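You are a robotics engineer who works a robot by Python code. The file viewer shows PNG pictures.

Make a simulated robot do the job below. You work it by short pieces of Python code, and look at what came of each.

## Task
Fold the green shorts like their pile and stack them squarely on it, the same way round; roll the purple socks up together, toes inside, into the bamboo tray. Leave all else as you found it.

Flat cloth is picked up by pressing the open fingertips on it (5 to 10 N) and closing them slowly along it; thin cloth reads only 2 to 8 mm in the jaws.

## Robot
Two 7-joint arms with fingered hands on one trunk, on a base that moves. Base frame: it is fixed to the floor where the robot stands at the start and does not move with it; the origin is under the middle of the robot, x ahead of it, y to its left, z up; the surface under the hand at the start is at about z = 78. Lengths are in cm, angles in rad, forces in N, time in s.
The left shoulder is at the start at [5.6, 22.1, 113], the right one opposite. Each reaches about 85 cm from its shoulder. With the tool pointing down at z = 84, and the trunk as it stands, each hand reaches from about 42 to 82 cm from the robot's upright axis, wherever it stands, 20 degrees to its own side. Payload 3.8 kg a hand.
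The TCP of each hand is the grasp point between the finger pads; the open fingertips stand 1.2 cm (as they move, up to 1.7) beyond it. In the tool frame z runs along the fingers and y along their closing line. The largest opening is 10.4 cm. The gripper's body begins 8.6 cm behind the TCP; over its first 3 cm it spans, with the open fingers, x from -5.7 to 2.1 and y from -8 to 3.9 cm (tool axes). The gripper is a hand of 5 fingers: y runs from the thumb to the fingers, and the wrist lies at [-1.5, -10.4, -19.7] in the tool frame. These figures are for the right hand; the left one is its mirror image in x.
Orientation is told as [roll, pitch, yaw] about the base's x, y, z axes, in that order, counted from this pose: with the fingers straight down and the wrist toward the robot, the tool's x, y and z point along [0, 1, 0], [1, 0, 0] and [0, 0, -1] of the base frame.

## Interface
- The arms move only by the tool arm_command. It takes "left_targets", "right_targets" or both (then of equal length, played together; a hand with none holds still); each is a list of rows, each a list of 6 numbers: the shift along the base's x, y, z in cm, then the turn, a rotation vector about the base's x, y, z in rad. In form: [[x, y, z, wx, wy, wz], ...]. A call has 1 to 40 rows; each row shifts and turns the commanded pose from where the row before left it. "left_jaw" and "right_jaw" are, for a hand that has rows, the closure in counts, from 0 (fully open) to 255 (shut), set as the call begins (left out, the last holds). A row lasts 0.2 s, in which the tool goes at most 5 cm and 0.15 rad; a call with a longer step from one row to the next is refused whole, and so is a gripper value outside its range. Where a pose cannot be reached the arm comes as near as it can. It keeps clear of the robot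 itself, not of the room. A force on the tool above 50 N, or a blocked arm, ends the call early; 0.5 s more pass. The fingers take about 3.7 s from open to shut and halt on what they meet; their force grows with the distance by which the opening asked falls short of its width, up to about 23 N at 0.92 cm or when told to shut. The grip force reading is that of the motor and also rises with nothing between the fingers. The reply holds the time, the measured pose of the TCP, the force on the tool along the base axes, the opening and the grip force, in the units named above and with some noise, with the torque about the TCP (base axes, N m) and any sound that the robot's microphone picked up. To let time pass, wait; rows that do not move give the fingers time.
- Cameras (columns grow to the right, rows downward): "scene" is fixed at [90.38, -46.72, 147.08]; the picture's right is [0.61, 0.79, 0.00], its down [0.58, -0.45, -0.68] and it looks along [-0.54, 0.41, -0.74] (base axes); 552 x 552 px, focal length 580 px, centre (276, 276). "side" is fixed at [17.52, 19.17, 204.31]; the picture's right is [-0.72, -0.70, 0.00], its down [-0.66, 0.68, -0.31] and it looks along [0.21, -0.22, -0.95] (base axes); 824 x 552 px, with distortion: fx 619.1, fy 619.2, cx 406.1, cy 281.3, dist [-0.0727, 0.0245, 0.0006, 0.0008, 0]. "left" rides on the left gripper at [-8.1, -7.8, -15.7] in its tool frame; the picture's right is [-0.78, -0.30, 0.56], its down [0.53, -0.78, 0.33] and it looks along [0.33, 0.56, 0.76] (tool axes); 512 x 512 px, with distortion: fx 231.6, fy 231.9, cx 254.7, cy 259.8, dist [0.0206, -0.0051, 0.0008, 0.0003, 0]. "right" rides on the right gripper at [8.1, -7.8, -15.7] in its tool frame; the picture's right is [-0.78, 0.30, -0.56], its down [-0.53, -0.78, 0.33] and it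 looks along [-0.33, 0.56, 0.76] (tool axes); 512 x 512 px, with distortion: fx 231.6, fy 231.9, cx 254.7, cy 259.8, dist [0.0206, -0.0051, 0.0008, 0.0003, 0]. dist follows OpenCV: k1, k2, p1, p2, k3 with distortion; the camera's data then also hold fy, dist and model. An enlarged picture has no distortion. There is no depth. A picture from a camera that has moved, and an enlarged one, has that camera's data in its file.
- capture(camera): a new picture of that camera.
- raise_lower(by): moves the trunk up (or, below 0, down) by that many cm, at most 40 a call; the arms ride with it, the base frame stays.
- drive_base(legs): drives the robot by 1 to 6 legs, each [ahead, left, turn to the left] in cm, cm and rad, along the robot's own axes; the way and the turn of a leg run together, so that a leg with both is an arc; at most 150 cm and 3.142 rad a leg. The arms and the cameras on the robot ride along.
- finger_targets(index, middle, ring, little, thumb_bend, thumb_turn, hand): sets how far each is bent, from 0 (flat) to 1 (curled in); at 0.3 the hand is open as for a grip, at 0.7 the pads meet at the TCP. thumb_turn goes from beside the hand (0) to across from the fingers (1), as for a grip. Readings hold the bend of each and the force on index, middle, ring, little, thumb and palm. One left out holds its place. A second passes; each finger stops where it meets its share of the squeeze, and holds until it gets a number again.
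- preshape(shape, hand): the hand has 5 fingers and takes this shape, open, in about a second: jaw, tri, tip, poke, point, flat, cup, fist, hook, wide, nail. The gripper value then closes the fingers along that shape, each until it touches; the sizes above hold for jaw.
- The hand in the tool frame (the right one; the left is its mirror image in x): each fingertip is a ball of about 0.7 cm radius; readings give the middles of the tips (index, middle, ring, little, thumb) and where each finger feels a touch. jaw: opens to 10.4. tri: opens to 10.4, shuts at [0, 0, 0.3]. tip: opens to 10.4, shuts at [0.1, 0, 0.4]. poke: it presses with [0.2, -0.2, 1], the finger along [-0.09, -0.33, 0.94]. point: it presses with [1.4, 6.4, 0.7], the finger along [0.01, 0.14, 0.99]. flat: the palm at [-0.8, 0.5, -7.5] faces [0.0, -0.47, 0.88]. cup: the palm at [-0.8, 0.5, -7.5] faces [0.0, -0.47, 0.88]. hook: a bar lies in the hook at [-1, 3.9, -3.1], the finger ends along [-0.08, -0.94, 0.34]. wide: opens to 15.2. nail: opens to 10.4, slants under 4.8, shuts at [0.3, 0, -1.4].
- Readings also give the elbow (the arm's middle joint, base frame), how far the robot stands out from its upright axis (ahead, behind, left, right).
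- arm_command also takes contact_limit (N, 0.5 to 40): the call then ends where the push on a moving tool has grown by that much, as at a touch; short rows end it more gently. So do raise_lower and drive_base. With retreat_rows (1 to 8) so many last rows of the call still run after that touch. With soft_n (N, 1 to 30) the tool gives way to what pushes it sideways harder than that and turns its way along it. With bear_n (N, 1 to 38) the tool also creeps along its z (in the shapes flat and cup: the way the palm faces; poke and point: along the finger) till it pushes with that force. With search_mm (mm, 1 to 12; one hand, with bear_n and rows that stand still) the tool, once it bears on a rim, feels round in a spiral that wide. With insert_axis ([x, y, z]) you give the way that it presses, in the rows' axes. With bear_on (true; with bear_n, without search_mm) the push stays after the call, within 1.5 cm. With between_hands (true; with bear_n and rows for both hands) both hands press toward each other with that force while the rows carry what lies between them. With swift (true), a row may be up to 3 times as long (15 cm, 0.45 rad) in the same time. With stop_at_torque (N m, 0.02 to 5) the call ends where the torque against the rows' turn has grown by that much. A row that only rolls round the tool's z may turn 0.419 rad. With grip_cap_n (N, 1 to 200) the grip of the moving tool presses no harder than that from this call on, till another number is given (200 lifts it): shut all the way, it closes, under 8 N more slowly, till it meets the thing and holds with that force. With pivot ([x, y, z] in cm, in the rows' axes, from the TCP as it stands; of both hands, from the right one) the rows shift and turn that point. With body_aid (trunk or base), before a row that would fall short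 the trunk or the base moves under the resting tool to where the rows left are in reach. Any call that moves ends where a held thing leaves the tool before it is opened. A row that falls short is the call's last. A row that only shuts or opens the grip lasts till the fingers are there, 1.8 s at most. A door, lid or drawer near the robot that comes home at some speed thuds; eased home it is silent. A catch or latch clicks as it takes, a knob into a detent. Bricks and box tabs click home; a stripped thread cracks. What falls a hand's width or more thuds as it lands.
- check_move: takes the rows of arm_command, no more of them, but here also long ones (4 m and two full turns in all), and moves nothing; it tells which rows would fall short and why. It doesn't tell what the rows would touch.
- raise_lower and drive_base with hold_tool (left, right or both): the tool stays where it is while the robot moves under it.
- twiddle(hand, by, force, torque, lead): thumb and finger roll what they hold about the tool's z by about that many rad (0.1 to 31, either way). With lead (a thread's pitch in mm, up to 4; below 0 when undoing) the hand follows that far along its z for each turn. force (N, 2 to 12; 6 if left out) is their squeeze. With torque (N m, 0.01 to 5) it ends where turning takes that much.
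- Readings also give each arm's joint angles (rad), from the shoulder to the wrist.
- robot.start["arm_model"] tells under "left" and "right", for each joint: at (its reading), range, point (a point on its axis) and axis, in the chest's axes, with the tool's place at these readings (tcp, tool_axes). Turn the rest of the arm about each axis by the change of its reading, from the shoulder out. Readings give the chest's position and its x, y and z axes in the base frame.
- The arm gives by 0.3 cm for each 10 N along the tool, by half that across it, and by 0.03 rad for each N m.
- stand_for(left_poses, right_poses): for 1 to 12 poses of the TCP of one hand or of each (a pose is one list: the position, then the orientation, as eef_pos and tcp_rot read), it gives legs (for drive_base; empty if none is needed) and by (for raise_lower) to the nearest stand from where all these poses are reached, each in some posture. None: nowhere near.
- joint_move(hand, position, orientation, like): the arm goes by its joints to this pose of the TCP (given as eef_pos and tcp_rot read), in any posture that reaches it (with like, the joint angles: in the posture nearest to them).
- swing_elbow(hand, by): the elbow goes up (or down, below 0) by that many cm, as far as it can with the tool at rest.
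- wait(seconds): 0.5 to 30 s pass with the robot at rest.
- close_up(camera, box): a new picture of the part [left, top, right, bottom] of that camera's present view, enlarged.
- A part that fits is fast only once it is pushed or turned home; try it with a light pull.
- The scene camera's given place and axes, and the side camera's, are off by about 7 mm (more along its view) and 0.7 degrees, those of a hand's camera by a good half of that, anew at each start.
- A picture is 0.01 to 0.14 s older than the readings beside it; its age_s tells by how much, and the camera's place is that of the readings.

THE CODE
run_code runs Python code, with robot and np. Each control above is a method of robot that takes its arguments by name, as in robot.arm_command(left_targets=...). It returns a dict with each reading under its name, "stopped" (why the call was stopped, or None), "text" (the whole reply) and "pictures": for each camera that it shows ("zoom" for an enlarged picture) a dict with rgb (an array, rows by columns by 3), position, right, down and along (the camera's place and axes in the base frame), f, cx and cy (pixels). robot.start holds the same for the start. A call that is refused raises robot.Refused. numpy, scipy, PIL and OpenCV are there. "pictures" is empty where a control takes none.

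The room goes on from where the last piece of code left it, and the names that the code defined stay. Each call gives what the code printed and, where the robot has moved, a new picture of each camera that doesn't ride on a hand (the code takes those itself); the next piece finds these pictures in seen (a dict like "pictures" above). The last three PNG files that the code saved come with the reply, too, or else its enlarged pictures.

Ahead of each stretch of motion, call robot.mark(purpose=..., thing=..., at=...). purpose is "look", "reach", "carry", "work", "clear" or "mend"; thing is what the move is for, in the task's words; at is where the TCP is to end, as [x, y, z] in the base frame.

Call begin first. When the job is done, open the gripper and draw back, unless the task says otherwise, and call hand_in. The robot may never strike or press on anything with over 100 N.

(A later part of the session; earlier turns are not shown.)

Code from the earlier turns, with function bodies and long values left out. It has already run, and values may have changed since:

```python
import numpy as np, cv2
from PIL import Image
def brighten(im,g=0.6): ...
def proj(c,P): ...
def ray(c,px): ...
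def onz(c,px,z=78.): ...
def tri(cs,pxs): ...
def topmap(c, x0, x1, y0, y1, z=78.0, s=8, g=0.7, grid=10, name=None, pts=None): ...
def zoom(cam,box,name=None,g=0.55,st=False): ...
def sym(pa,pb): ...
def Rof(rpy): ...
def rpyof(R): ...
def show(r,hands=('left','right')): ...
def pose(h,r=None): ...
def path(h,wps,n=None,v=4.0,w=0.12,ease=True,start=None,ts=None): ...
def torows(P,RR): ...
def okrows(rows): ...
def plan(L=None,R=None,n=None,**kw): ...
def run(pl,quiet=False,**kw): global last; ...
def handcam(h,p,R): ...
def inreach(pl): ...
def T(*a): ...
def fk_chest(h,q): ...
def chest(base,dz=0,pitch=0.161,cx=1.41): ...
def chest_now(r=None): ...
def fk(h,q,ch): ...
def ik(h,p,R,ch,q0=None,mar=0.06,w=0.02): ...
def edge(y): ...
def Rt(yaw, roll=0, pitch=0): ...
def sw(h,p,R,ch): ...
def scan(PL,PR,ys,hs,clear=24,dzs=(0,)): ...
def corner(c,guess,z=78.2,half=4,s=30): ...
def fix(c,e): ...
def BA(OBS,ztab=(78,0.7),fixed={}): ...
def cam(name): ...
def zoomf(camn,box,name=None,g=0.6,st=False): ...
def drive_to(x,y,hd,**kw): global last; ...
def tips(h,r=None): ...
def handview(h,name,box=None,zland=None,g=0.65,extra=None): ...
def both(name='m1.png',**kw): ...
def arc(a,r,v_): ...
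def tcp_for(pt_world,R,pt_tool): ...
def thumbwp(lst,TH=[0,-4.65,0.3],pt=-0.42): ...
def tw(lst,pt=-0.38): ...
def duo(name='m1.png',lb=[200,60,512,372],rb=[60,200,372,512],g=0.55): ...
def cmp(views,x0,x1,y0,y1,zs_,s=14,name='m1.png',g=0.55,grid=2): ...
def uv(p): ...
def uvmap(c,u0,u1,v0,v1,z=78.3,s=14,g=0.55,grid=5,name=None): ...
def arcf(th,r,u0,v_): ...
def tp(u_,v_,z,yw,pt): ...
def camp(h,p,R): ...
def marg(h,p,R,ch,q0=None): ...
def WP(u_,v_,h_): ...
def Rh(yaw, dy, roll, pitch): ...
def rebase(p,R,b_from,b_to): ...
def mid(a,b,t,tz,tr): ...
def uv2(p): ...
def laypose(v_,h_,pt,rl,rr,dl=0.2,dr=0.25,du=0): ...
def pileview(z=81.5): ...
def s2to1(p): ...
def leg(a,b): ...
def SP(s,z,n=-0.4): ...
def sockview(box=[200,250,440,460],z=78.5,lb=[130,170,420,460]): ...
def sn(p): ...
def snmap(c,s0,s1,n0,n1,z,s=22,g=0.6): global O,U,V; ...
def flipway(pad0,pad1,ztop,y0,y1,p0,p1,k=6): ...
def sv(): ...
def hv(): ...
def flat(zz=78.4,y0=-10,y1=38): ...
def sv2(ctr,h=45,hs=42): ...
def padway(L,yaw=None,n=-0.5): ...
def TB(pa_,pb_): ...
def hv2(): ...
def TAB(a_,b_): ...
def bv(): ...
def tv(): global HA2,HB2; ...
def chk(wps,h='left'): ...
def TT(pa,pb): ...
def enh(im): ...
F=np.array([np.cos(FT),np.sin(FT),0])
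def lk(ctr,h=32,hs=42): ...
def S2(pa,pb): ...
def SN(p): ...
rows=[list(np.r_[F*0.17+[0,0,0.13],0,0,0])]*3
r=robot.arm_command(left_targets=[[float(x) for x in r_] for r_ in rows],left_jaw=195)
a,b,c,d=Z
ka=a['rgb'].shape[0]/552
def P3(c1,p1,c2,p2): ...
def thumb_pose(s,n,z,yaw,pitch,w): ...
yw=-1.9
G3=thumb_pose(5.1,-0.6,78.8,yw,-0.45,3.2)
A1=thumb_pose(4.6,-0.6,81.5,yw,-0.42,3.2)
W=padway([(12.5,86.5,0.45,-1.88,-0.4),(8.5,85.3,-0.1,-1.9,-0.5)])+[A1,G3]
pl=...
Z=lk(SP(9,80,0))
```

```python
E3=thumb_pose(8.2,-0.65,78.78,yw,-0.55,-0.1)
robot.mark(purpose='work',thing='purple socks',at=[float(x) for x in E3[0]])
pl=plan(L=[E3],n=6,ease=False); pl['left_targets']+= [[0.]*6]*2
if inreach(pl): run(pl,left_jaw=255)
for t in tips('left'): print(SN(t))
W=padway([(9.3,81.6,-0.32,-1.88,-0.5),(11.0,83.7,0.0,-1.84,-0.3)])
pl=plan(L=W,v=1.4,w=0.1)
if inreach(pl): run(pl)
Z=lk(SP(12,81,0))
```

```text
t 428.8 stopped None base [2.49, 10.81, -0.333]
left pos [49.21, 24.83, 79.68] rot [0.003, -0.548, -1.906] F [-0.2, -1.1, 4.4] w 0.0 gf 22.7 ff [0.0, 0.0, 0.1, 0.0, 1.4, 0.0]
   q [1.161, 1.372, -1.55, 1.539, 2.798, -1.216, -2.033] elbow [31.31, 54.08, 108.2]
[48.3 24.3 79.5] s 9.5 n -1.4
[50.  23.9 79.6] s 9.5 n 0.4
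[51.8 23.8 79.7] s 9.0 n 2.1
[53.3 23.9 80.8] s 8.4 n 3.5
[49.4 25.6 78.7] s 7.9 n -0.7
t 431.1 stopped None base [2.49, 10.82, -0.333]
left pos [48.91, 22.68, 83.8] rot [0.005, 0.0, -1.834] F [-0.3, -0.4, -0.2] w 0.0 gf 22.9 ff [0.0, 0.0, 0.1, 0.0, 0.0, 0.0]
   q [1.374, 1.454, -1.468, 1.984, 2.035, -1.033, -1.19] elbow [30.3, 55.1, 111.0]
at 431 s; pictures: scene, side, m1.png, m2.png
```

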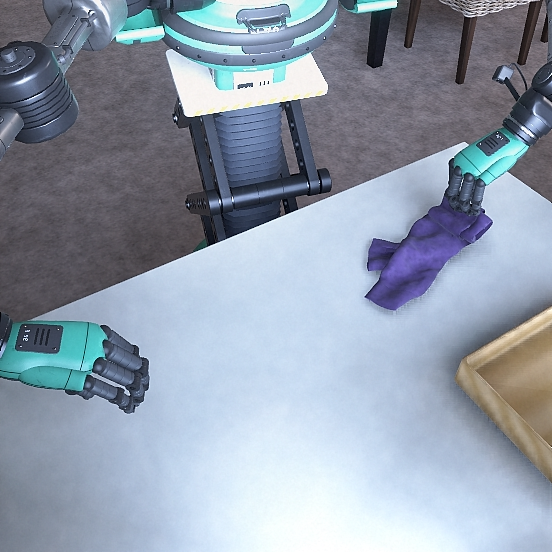

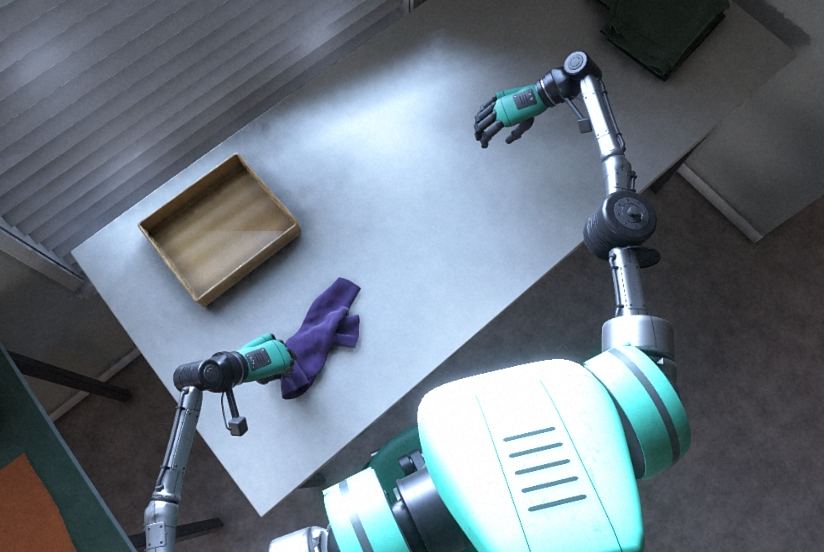

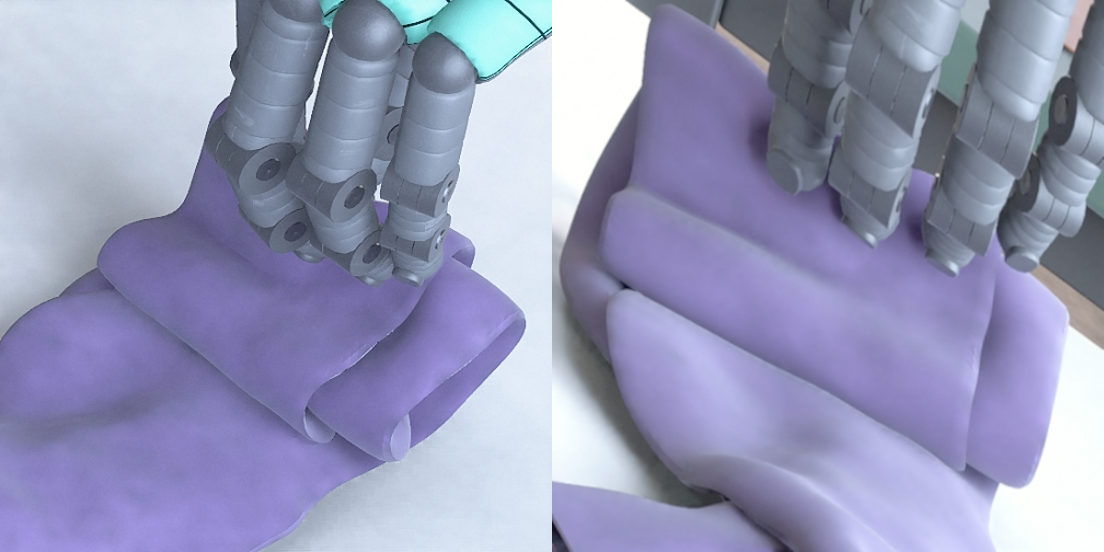

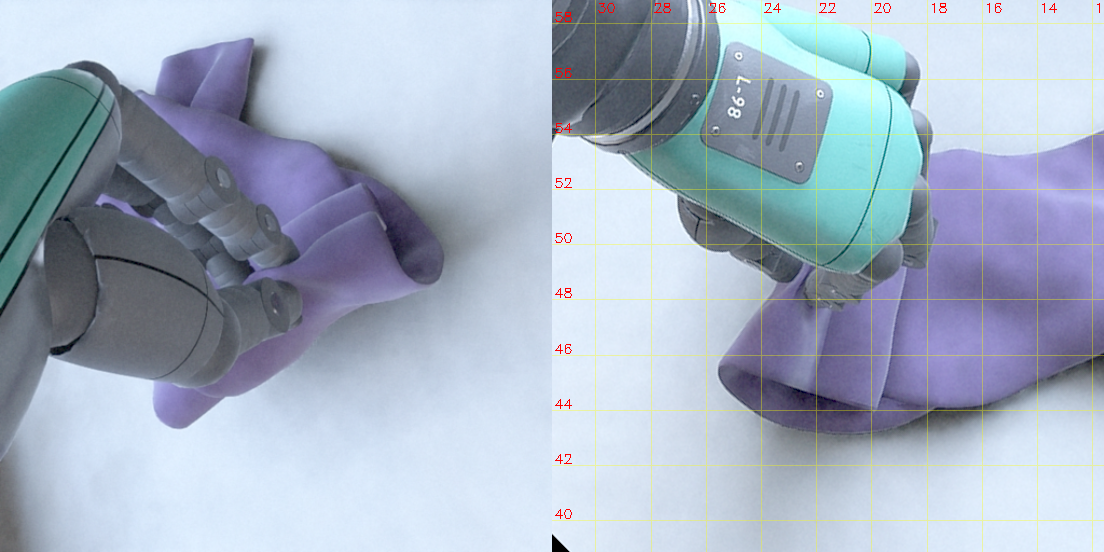

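```python
W=padway([(12.4,85.0,0.22,-1.8,-0.1),(14.6,85.2,0.48,-1.75,0.3)])
robot.mark(purpose='work',thing='purple socks',at=[float(x) for x in W[-1][0]])
pl=plan(L=W,v=1.4,w=0.1)
if inreach(pl): run(pl)
Z=lk(SP(13.5,81.5,0))
```

```text
t 433.0 stopped None base [2.49, 10.82, -0.333]
left pos [48.29, 18.78, 85.48] rot [-0.006, 0.48, -1.75] F [0.9, -0.1, 0.5] w 0.0 gf 22.5 ff [0.0, 0.1, 0.0, 0.1, 0.0, 0.1]
   q [1.564, 1.14, -1.534, 2.073, 1.534, -1.356, -0.489] elbow [37.4, 49.12, 110.41]
at 434 s; pictures: scene, side, m1.png, m2.png
```

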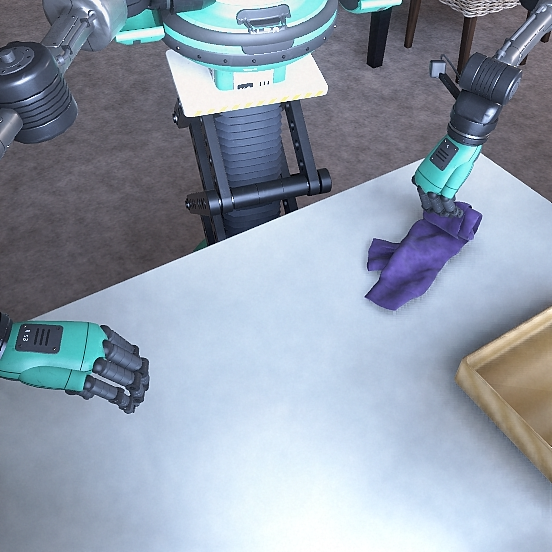

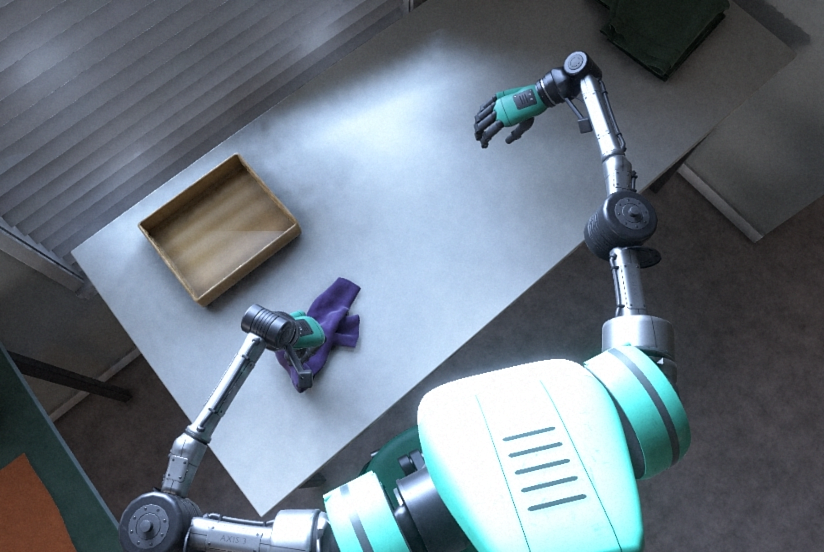

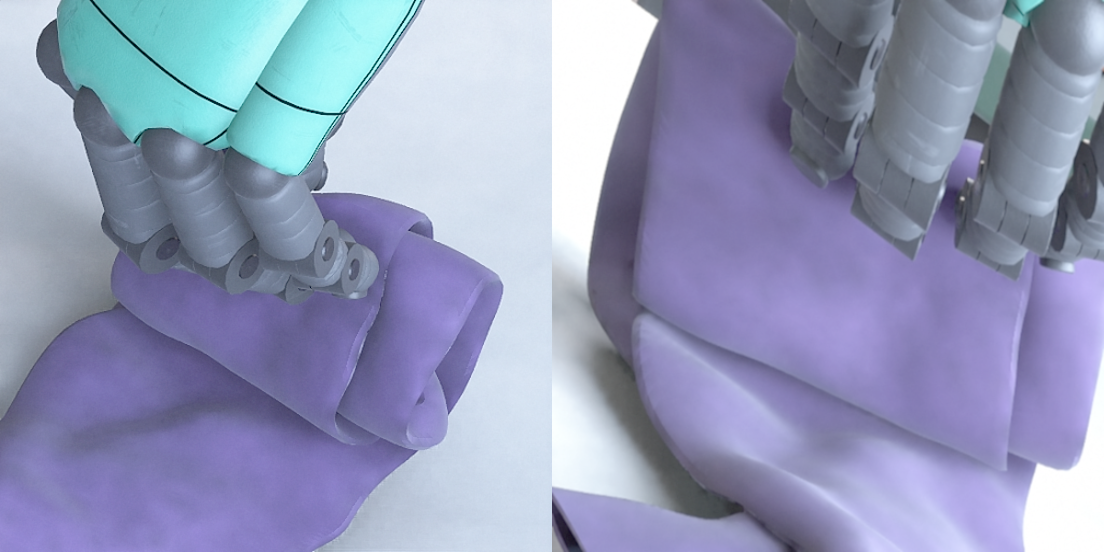

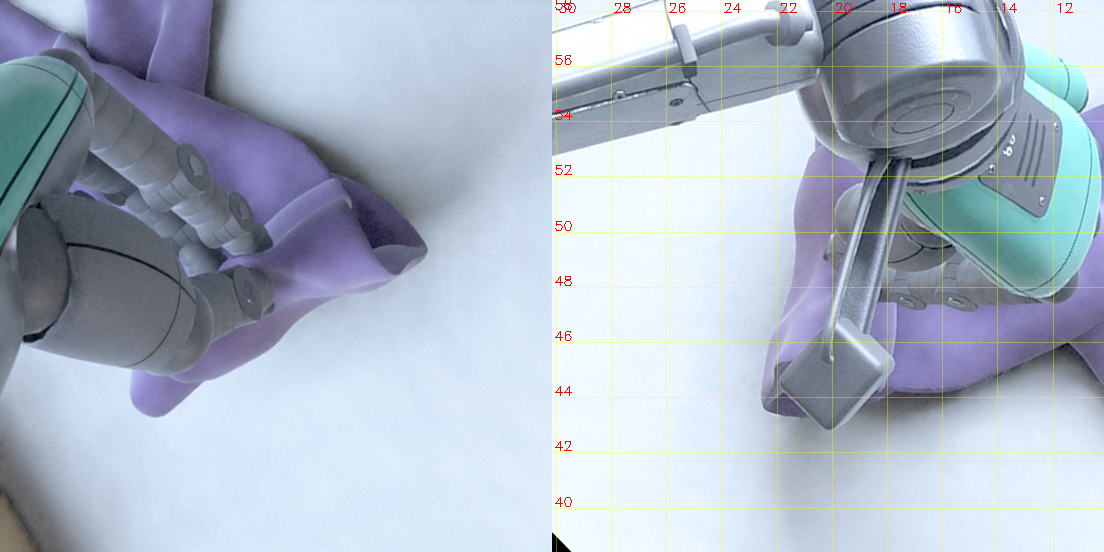

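```python
W=padway([(17.1,84.5,0.78,-1.68,0.9),(19.3,83.1,1.02,-1.62,1.5)])
robot.mark(purpose='work',thing='purple socks',at=[float(x) for x in W[-1][0]])
pl=plan(L=W,v=1.4,w=0.1)
if inreach(pl): run(pl,contact_limit=6)
Z=lk(SP(16.5,81,0.8))
```

```text
t 437.0 stopped None base [2.49, 10.81, -0.333]
left pos [48.0, 13.89, 83.35] rot [-0.003, 1.019, -1.63] F [2.2, -0.1, 1.6] w 0.0 gf 23.0 ff [0.1, 0.0, 0.1, 0.1, 0.0, 0.0]
   q [1.606, 0.581, -1.709, 1.738, 1.388, -1.756, -0.117] elbow [44.01, 34.4, 109.12]
at 438 s; pictures: scene, side, m1.png, m2.png
```

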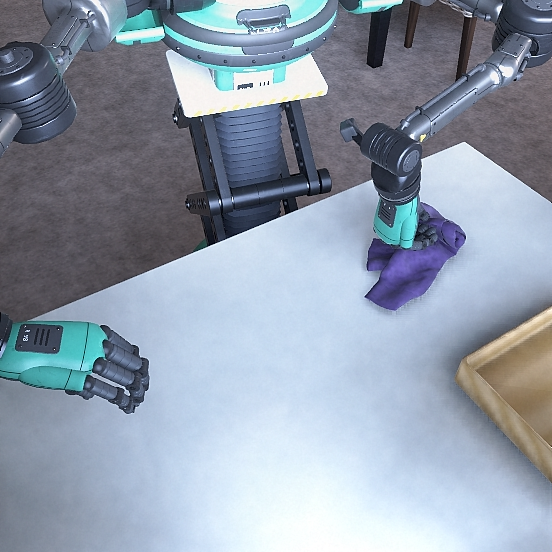

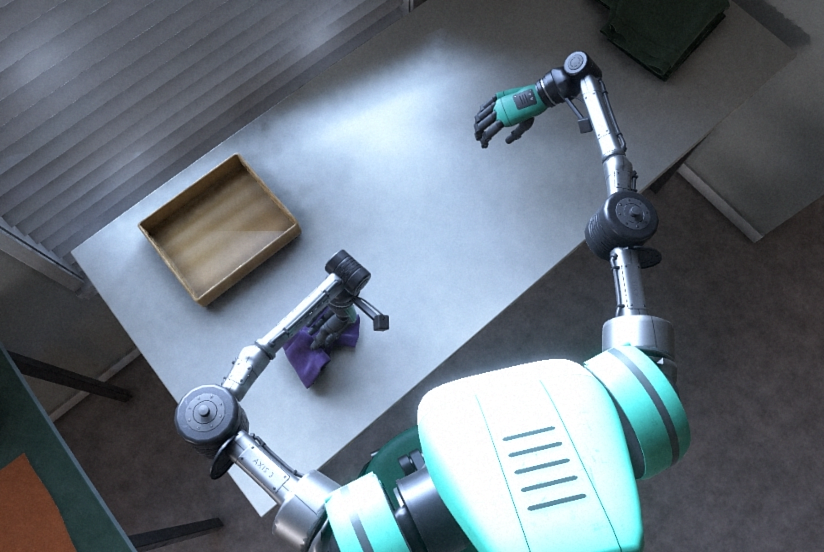

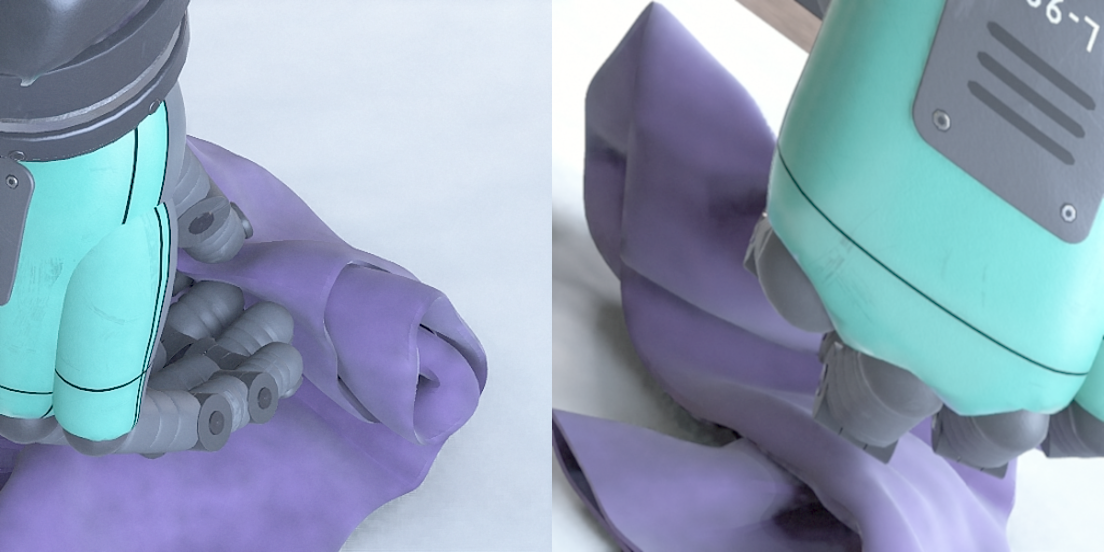

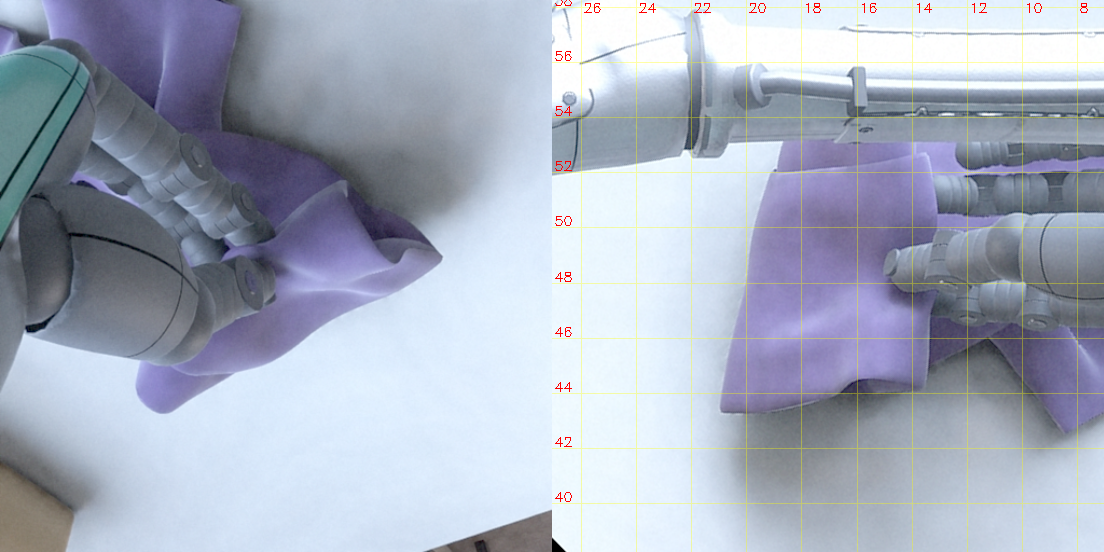

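```python
p,R_=pose('left'); f=np.array([np.cos(-1.62),np.sin(-1.62),0])
robot.mark(purpose='clear',thing='purple socks',at=[float(x) for x in p+f*3.2+[0,0,4]])
pl=plan(L=[(p+f*0.7+[0,0,-0.25],None)],n=2,ease=False)
if inreach(pl): run(pl,quiet=True)
rows=[list(np.r_[f*0.17+[0,0,0.13],0,0,0])]*3
r=robot.arm_command(left_targets=[[float(x) for x in r_] for r_ in rows],left_jaw=195); last=r; show(r,['left'])
p,R_=pose('left')
pl=plan(L=[(p+f*1.6+[0,0,0.7],Rt(-1.62,0,1.0)),(p+f*2.5+[0,0,4],Rt(-1.62,0,0.82))],v=1.4,w=0.1)
if inreach(pl): run(pl)
Z=lk([49,14,80.5])
```

```text
t 440.0 stopped None base [2.49, 10.82, -0.333]
left pos [47.92, 12.65, 83.5] rot [-0.005, 1.018, -1.625] F [2.1, 0.0, 1.8] w 2.71 gf 0.2 ff [0.1, 0.0, 0.0, 0.0, 0.1, 0.0]
   q [1.602, 0.543, -1.698, 1.705, 1.395, -1.763, -0.106] elbow [44.09, 33.29, 109.0]
t 441.8 stopped None base [2.49, 10.82, -0.333]
left pos [47.74, 10.2, 87.47] rot [-0.005, 0.822, -1.627] F [1.7, -0.6, 1.6] w 2.68 gf 0.1 ff [0.1, 0.0, 0.0, 0.1, 0.0, 0.1]
   q [1.63, 0.614, -1.571, 1.787, 1.459, -1.707, -0.115] elbow [44.0, 35.29, 110.21]
at 442 s; pictures: scene, side, m1.png, m2.png
```

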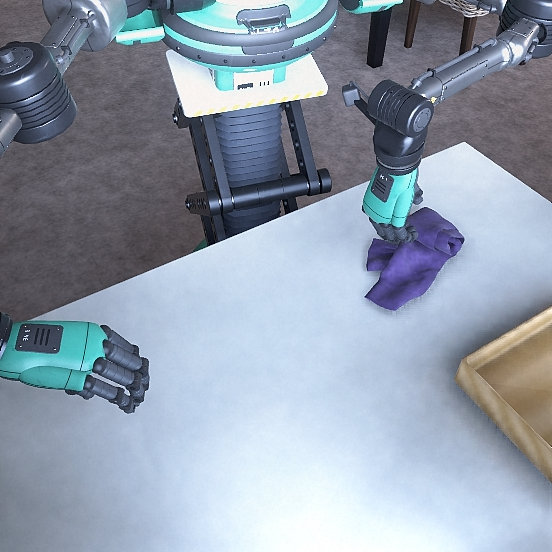

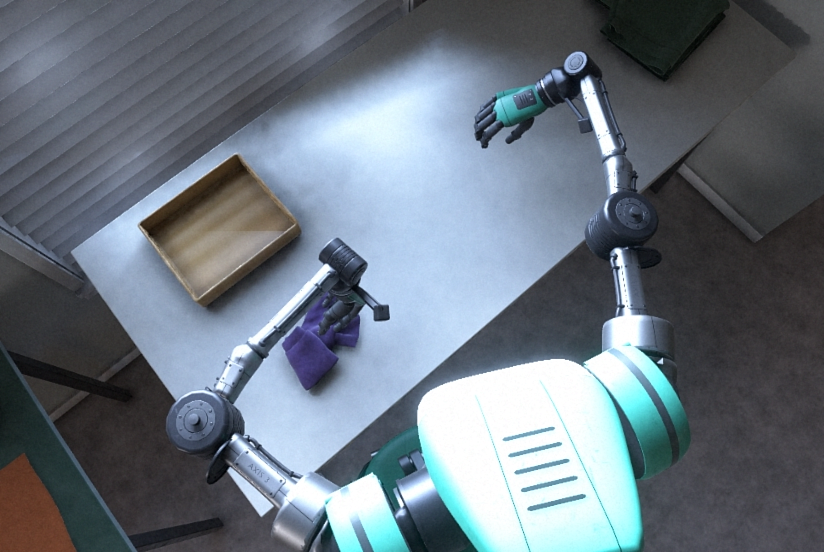

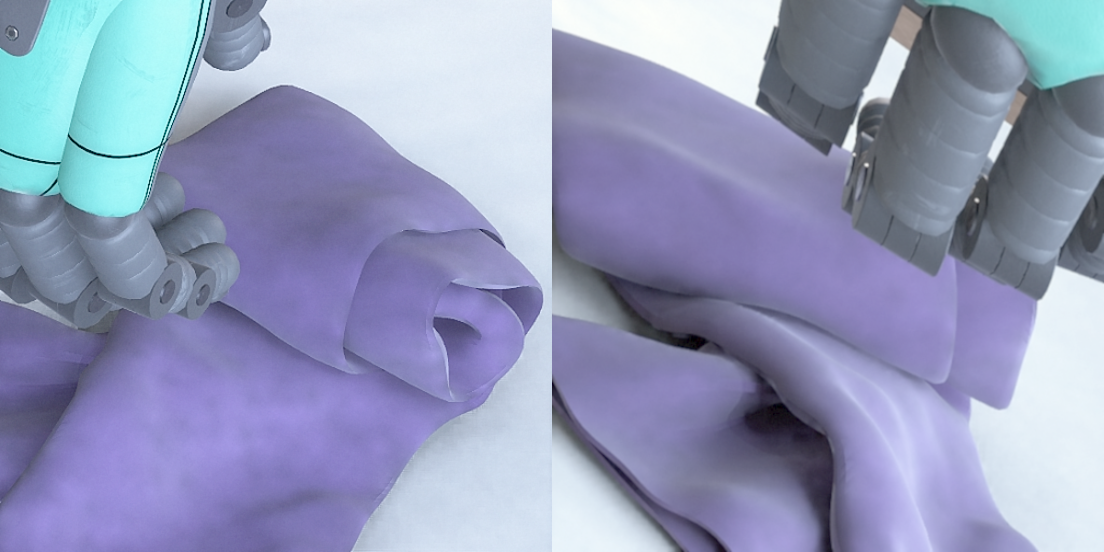

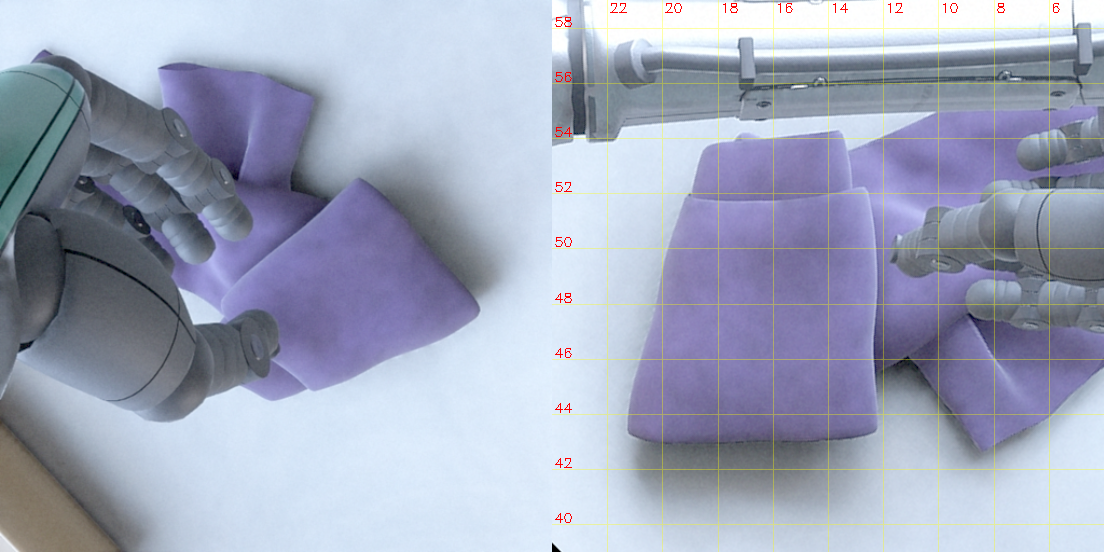

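```python
a,b,c,d=Z
T0=np.array([48.6,20.1,77.6]); FT=-1.68; F=np.array([np.cos(FT),np.sin(FT),0]); N=np.array([-np.sin(FT),np.cos(FT),0])
P3(a,(290,86),c,(480,310))
P3(a,(385,240),b,(955-552,262))
P3(a,(450,285),b,(1035-552,300))
P3(a,(455,400),b,(1008-552,408))
P3(a,(355,372),b,(945-552,380))
P3(a,(505,243),c,(315,390))
P3(a,(542,295),c,(275,400))
Lf=cam('left'); S=cam('side')
def P4(c1,p1,cd,xy,z):
    # second view given as a point of the side camera's top map
    px=proj(cd,np.array([xy[0],xy[1],z])); p,e=T(c1,np.array(p1,float)*c1['rgb'].shape[0]/552,cd,px); print(SN(p),e)
P4(a,(290,86),d,(43.3,21.2),80.5)
P4(a,(505,243),d,(52.0,19.1),80.5)
P4(a,(542,295),d,(53.7,18.5),80.5)
P4(a,(385,240),d,(52.1,13.2),80.5)
P4(a,(420,230),d,(51.7,15.5),80.5)
P4(c,(360,178),d,(43.4,12.3),80.5)
```

```text
[42.9 21.3 79. ] s -0.6 n -5.8 [[6.0, -4.0], [-1.0, -4.0]]
[51.2 14.8 82.4] s 5.0 n 3.2 [[0.0, 17.0], [-6.0, -20.0]]
[53.3 14.9 82.6] s 4.7 n 5.2 [[-0.0, 12.0], [-4.0, -14.0]]
[54.  15.3 79.4] s 4.2 n 5.9 [[-0.0, -3.0], [1.0, 3.0]]
[52.  13.6 79.8] s 6.1 n 4.1 [[-0.0, -4.0], [1.0, 4.0]]
[51.4 19.9 80.3] s -0.1 n 2.8 [[5.0, -4.0], [-1.0, -3.0]]
[53.3 19.1 80.4] s 0.5 n 4.8 [[7.0, -5.0], [-1.0, -4.0]]
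[43.3 21.  79.3] s -0.3 n -5.4 [[11.0, -0.0], [6.0, 0.0]]
[51.8 19.1 80.9] s 0.6 n 3.3 [[2.0, -0.0], [1.0, 0.0]]
[53.6 18.5 80.8] s 1.0 n 5.1 [[1.0, -0.0], [1.0, 0.0]]
[51.5 13.6 83.8] s 6.1 n 3.6 [[-16.0, -0.0], [-7.0, -1.0]]
[51.2 15.7 82.8] s 4.1 n 3.1 [[-8.0, -0.0], [-4.0, -0.0]]
[43.2 12.3 80.8] s 8.3 n -4.5 [[-2.0, 2.0], [2.0, 1.0]]
at 442 s; pictures: none, as the robot has not moved
```

```python
yw=-1.74
G4=thumb_pose(-1.5,-0.3,78.8,yw,-0.57,4.0)
A1=thumb_pose(-2.1,-0.3,82.0,yw,-0.52,4.0)
W=padway([(6.8,87.8,0.42,-1.66,-0.2),(2.4,86.6,-0.15,-1.72,-0.3)])+[A1]
robot.mark(purpose='reach',thing='purple socks',at=[float(x) for x in G4[0]])
pl=plan(L=W,v=2.2,w=0.135); print(len(pl['left_targets']))
if inreach(pl):
    run(pl,left_jaw=157)
    pl=plan(L=[G4],n=5,ease=False)
    if inreach(pl): run(pl,contact_limit=4)
for t in tips('left'): print(SN(t))
Z=lk([49,15,80.5],h=38)
```

```text
14
t 445.0 stopped None base [2.49, 10.82, -0.333]
left pos [48.23, 19.95, 83.63] rot [-0.002, -0.522, -1.733] F [-0.2, -0.8, -0.1] w 4.02 gf 0.0 ff [0.0, 0.0, 0.1, 0.1, 0.0, 0.1]
   q [1.056, 1.489, -1.37, 1.848, 2.763, -0.911, -1.826] elbow [28.89, 55.79, 110.0]
t 446.6 stopped None base [2.49, 10.82, -0.333]
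left pos [48.08, 19.34, 80.56] rot [-0.002, -0.569, -1.738] F [-0.8, -1.0, -0.5] w 4.02 gf 0.0 ff [0.1, 0.0, 0.1, 0.0, 0.0, 0.1]
   q [0.988, 1.419, -1.384, 1.768, 2.834, -0.918, -1.955] elbow [29.9, 55.0, 108.29]
[47.1 16.9 81.7] s 3.3 n -1.1
[48.8 16.7 81.6] s 3.4 n 0.6
[50.5 16.7 81.9] s 3.2 n 2.2
[52.1 16.9 83.2] s 2.8 n 3.9
[48.5 21.5 78.8] s -1.4 n -0.3
at 447 s; pictures: scene, side, m1.png, m2.png
```

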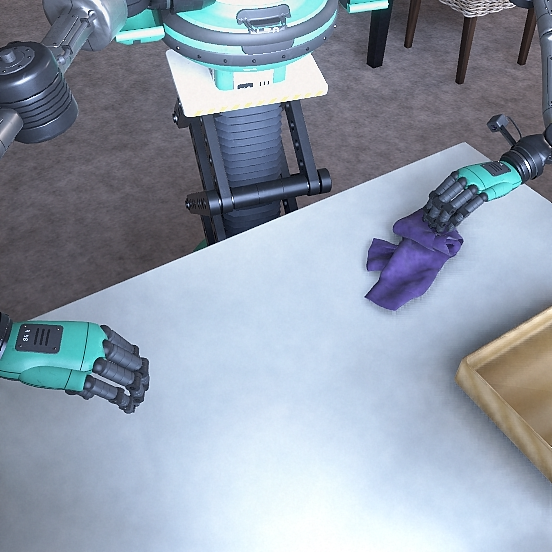

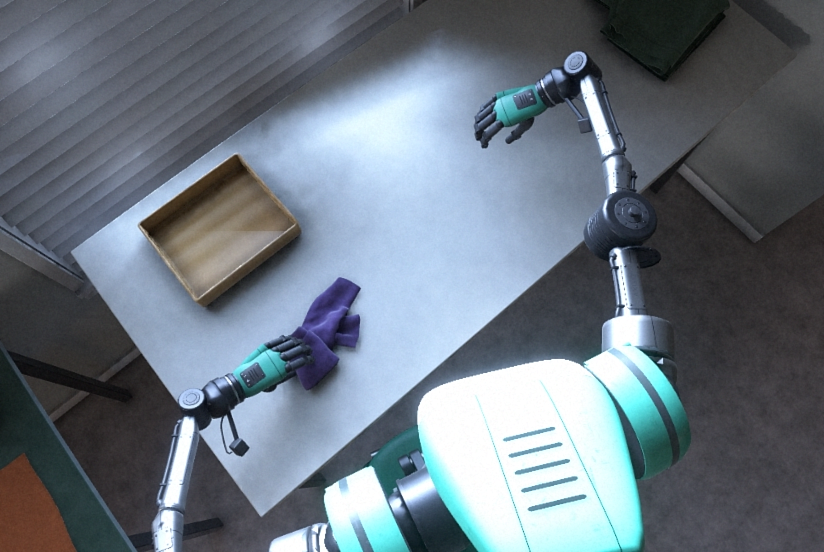

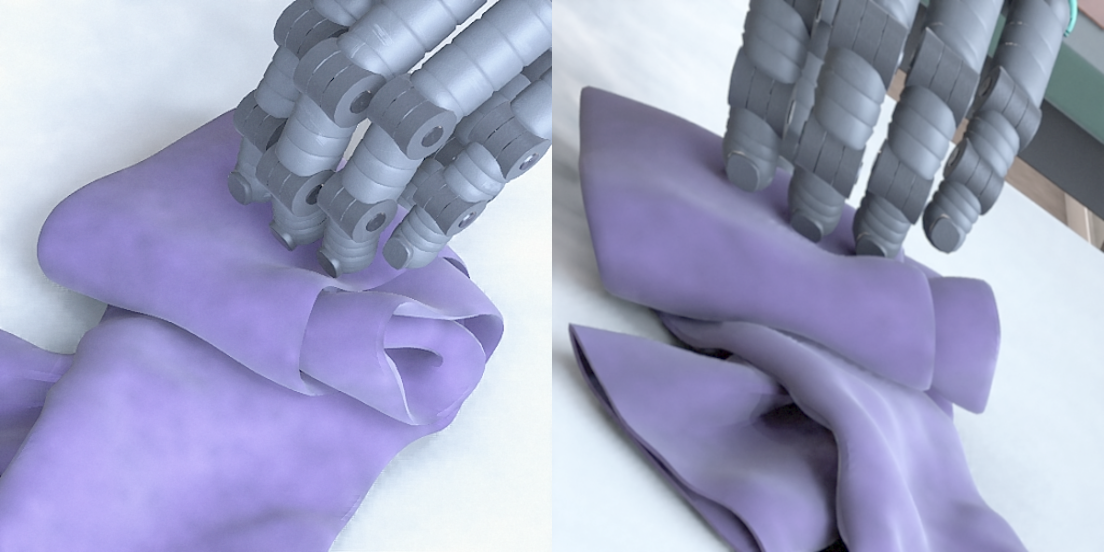

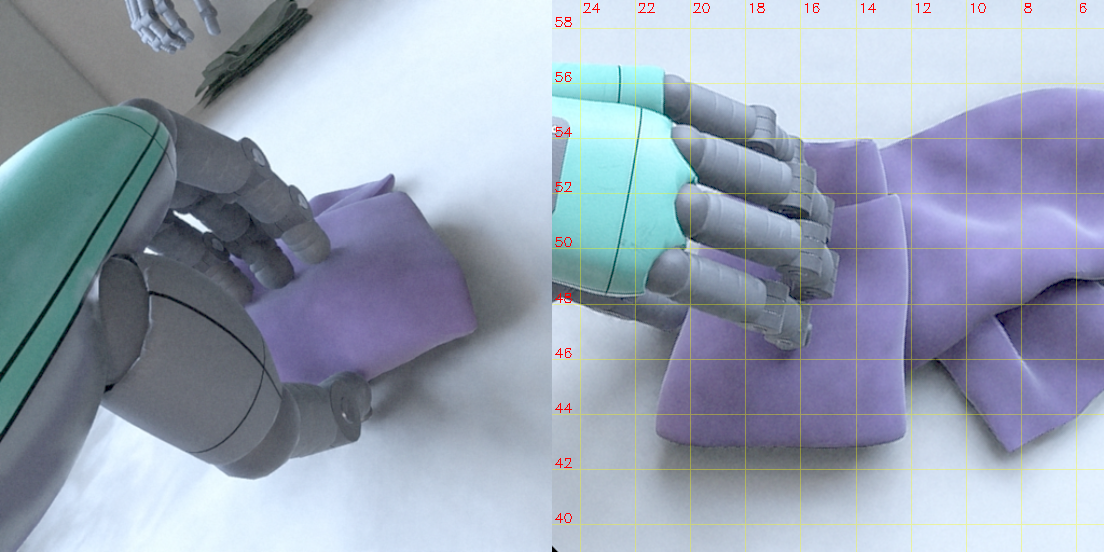

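```python
E4=thumb_pose(1.85,-0.4,78.76,yw,-0.55,-0.1)
robot.mark(purpose='work',thing='purple socks',at=[float(x) for x in E4[0]])
pl=plan(L=[E4],n=7,ease=False); pl['left_targets']+= [[0.]*6]*2
if inreach(pl):
    run(pl,left_jaw=255)
    for t in tips('left'): print(SN(t))
    W=padway([(3.2,81.8,-0.32,-1.72,-0.3),(4.8,84.3,-0.02,-1.68,0.0),(6.9,85.9,0.26,-1.62,0.5)])
    pl=plan(L=W,v=1.5,w=0.1)
    if inreach(pl): run(pl)
Z=lk([49,13,82],h=40)
```

```text
t 449.1 stopped None base [2.49, 10.81, -0.333]
left pos [47.89, 17.75, 79.8] rot [0.004, -0.555, -1.745] F [-0.9, -1.9, 7.8] w 0.41 gf 23.2 ff [0.0, 0.1, 0.0, 0.1, 0.0, 0.0]
   q [1.087, 1.386, -1.494, 1.778, 2.826, -0.866, -1.95] elbow [30.8, 54.4, 108.01]
[47.1 16.9 79.8] s 3.3 n -1.2
[48.8 16.6 79.9] s 3.5 n 0.6
[50.6 16.9 79.9] s 3.0 n 2.3
[52.2 17.4 81. ] s 2.3 n 3.9
[47.9 18.7 78.8] s 1.4 n -0.5
t 452.2 stopped None base [2.49, 10.82, -0.333]
left pos [48.39, 13.25, 85.88] rot [0.002, 0.265, -1.623] F [0.3, -0.3, 0.3] w 0.0 gf 22.9 ff [0.0, 0.0, 0.0, 0.0, 0.1, 0.1]
   q [1.545, 1.114, -1.513, 2.056, 1.583, -1.154, -0.38] elbow [37.8, 48.51, 110.01]
at 452 s; pictures: scene, side, m1.png, m2.png
```

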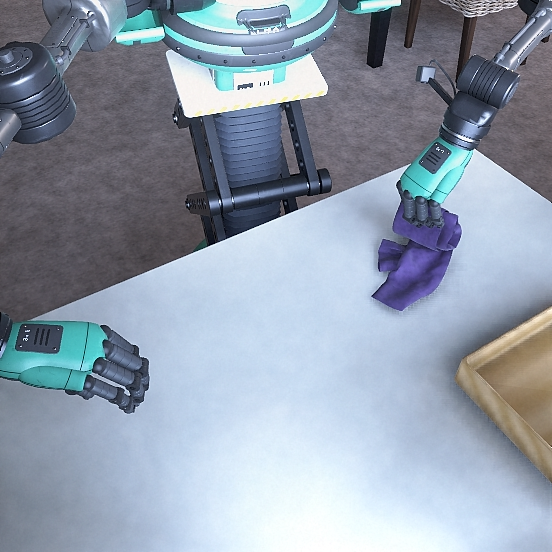

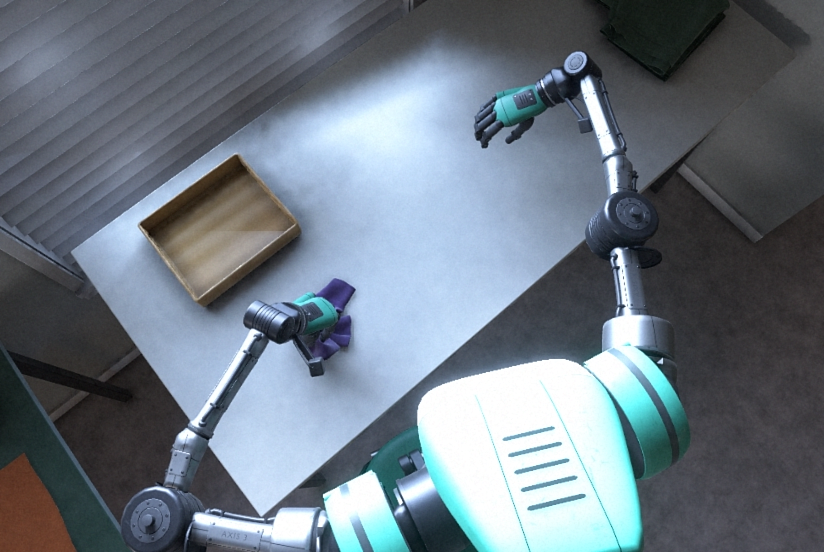

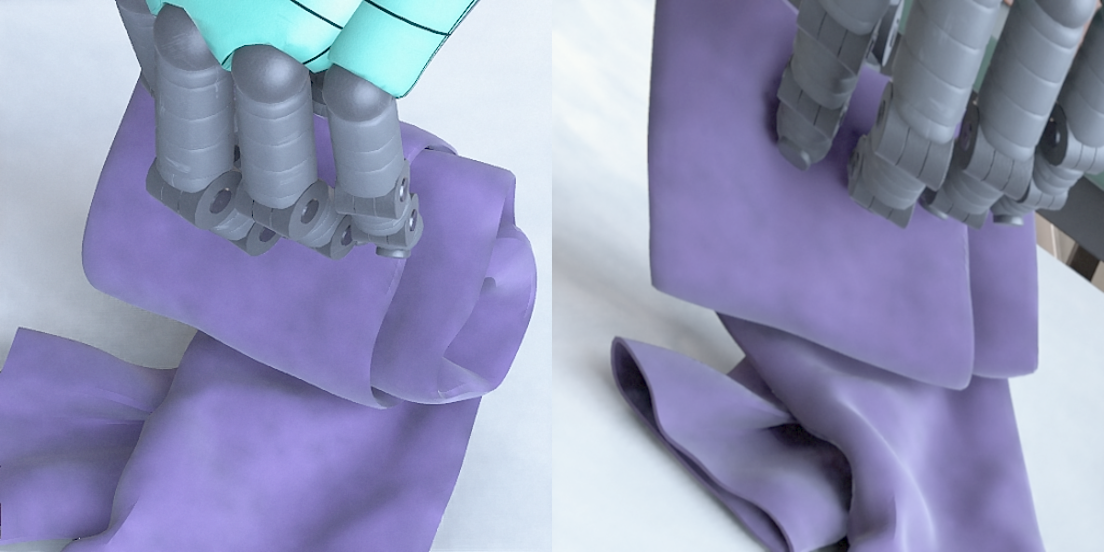

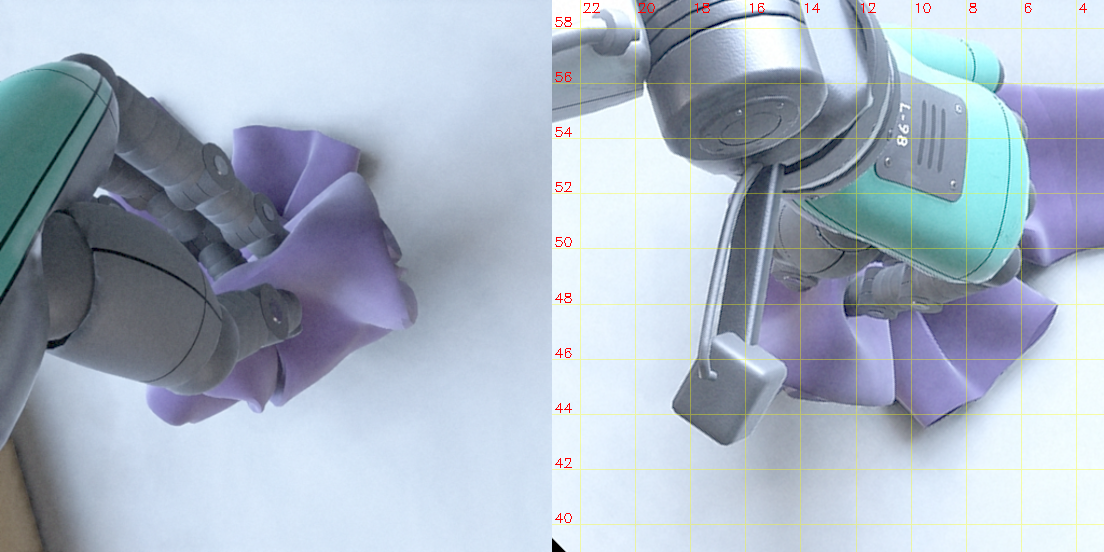

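```python
W=padway([(9.0,85.7,0.52,-1.56,1.1),(11.3,85.0,0.78,-1.5,1.8),(13.2,83.9,1.0,-1.46,2.4)])
robot.mark(purpose='work',thing='purple socks',at=[float(x) for x in W[-1][0]])
pl=plan(L=W,v=1.5,w=0.1)
if inreach(pl): run(pl,contact_limit=6)
Z=lk([49.5,9,81.5],h=42)
```

```text
t 455.6 stopped None base [2.49, 10.82, -0.333]
left pos [49.49, 6.31, 84.09] rot [0.009, 0.998, -1.452] F [1.8, -0.9, 1.4] w 0.0 gf 23.0 ff [0.0, 0.0, 0.1, 0.1, 0.1, 0.1]
   q [1.649, 0.33, -1.723, 1.405, 1.501, -1.733, -0.04] elbow [44.29, 26.99, 109.91]
at 457 s; pictures: scene, side, m1.png, m2.png
```

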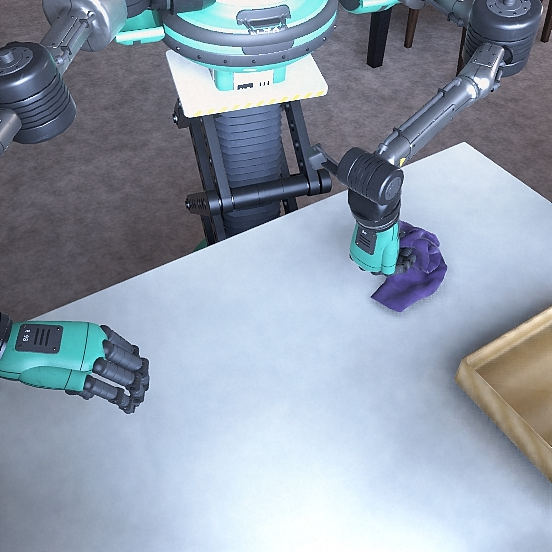

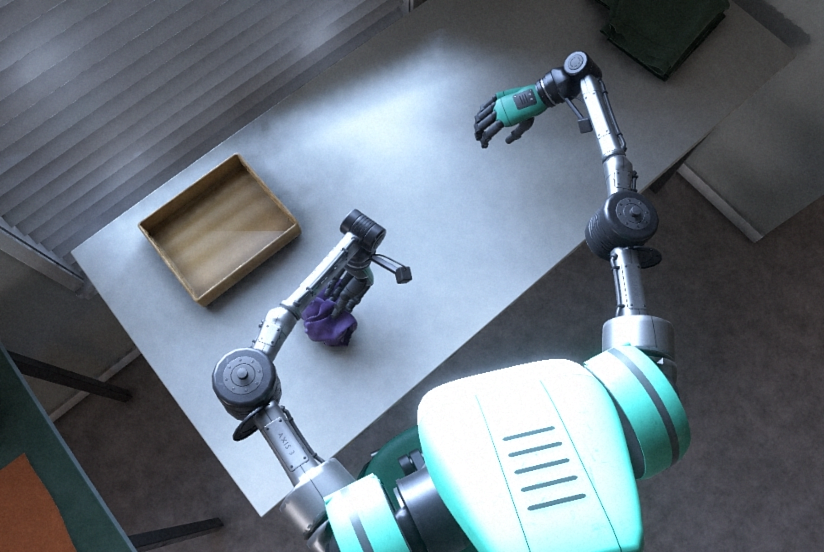

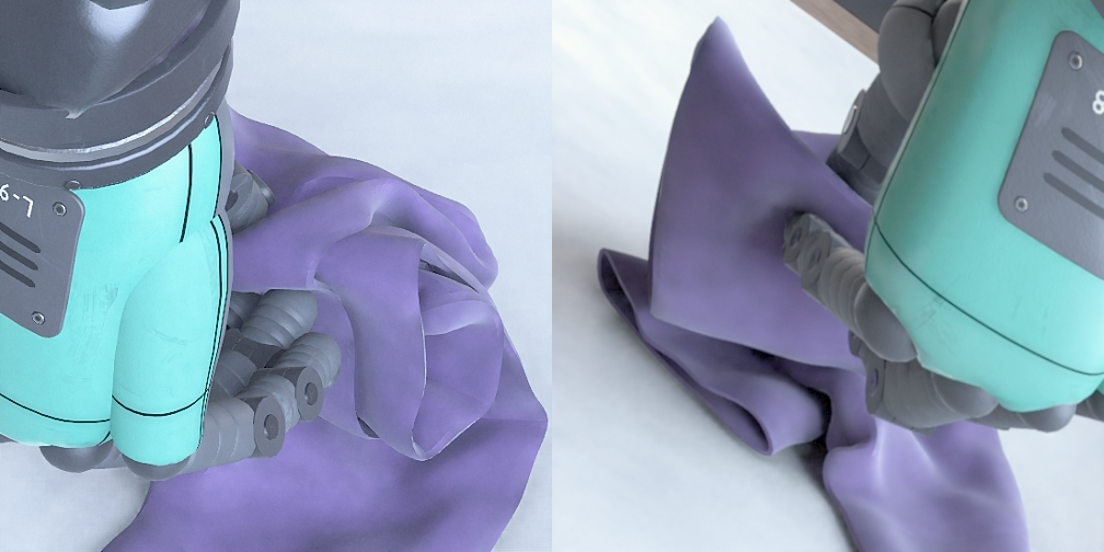

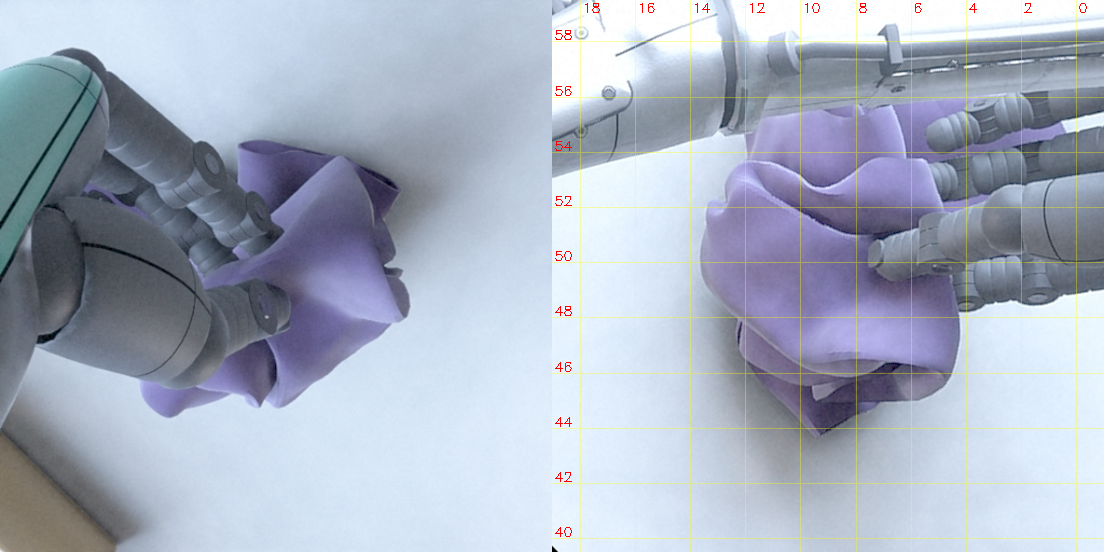

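```python
p,R_=pose('left'); f=np.array([np.cos(-1.45),np.sin(-1.45),0])
pl=plan(L=[(p+f*1.6+[0,0,-0.7],Rt(-1.45,0,1.05))],n=4,ease=False)
if inreach(pl): run(pl,quiet=True)
robot.mark(purpose='clear',thing='purple socks',at=[float(x) for x in p+f*4.6+[0,0,4]])
rows=[list(np.r_[f*0.17+[0,0,0.13],0,0,0])]*3
r=robot.arm_command(left_targets=[[float(x) for x in r_] for r_ in rows],left_jaw=195); last=r; show(r,['left'])
p,R_=pose('left')
pl=plan(L=[(p+f*1.7+[0,0,0.6],Rt(-1.45,0,1.02)),(p+f*2.7+[0,0,4.2],Rt(-1.45,0,0.82))],v=1.4,w=0.1)
if inreach(pl): run(pl)
Z=lk([50,7,80.5],h=42)
```

```text
t 459.0 stopped None base [2.49, 10.82, -0.333]
left pos [49.85, 4.2, 83.79] rot [-0.007, 1.052, -1.456] F [1.9, -0.7, 1.7] w 2.6 gf 0.0 ff [0.0, 0.0, 0.0, 0.0, 0.1, 0.0]
   q [1.632, 0.206, -1.728, 1.234, 1.506, -1.775, -0.077] elbow [43.59, 23.39, 109.3]
t 460.8 stopped None base [2.49, 10.82, -0.333]
left pos [50.16, 1.49, 88.06] rot [-0.002, 0.82, -1.449] F [1.8, -1.0, 1.1] w 2.36 gf 0.1 ff [0.0, 0.0, 0.0, 0.1, 0.0, 0.0]
   q [1.695, 0.305, -1.625, 1.379, 1.541, -1.676, -0.04] elbow [44.31, 26.19, 111.61]
at 461 s; pictures: scene, side, m1.png, m2.png
```

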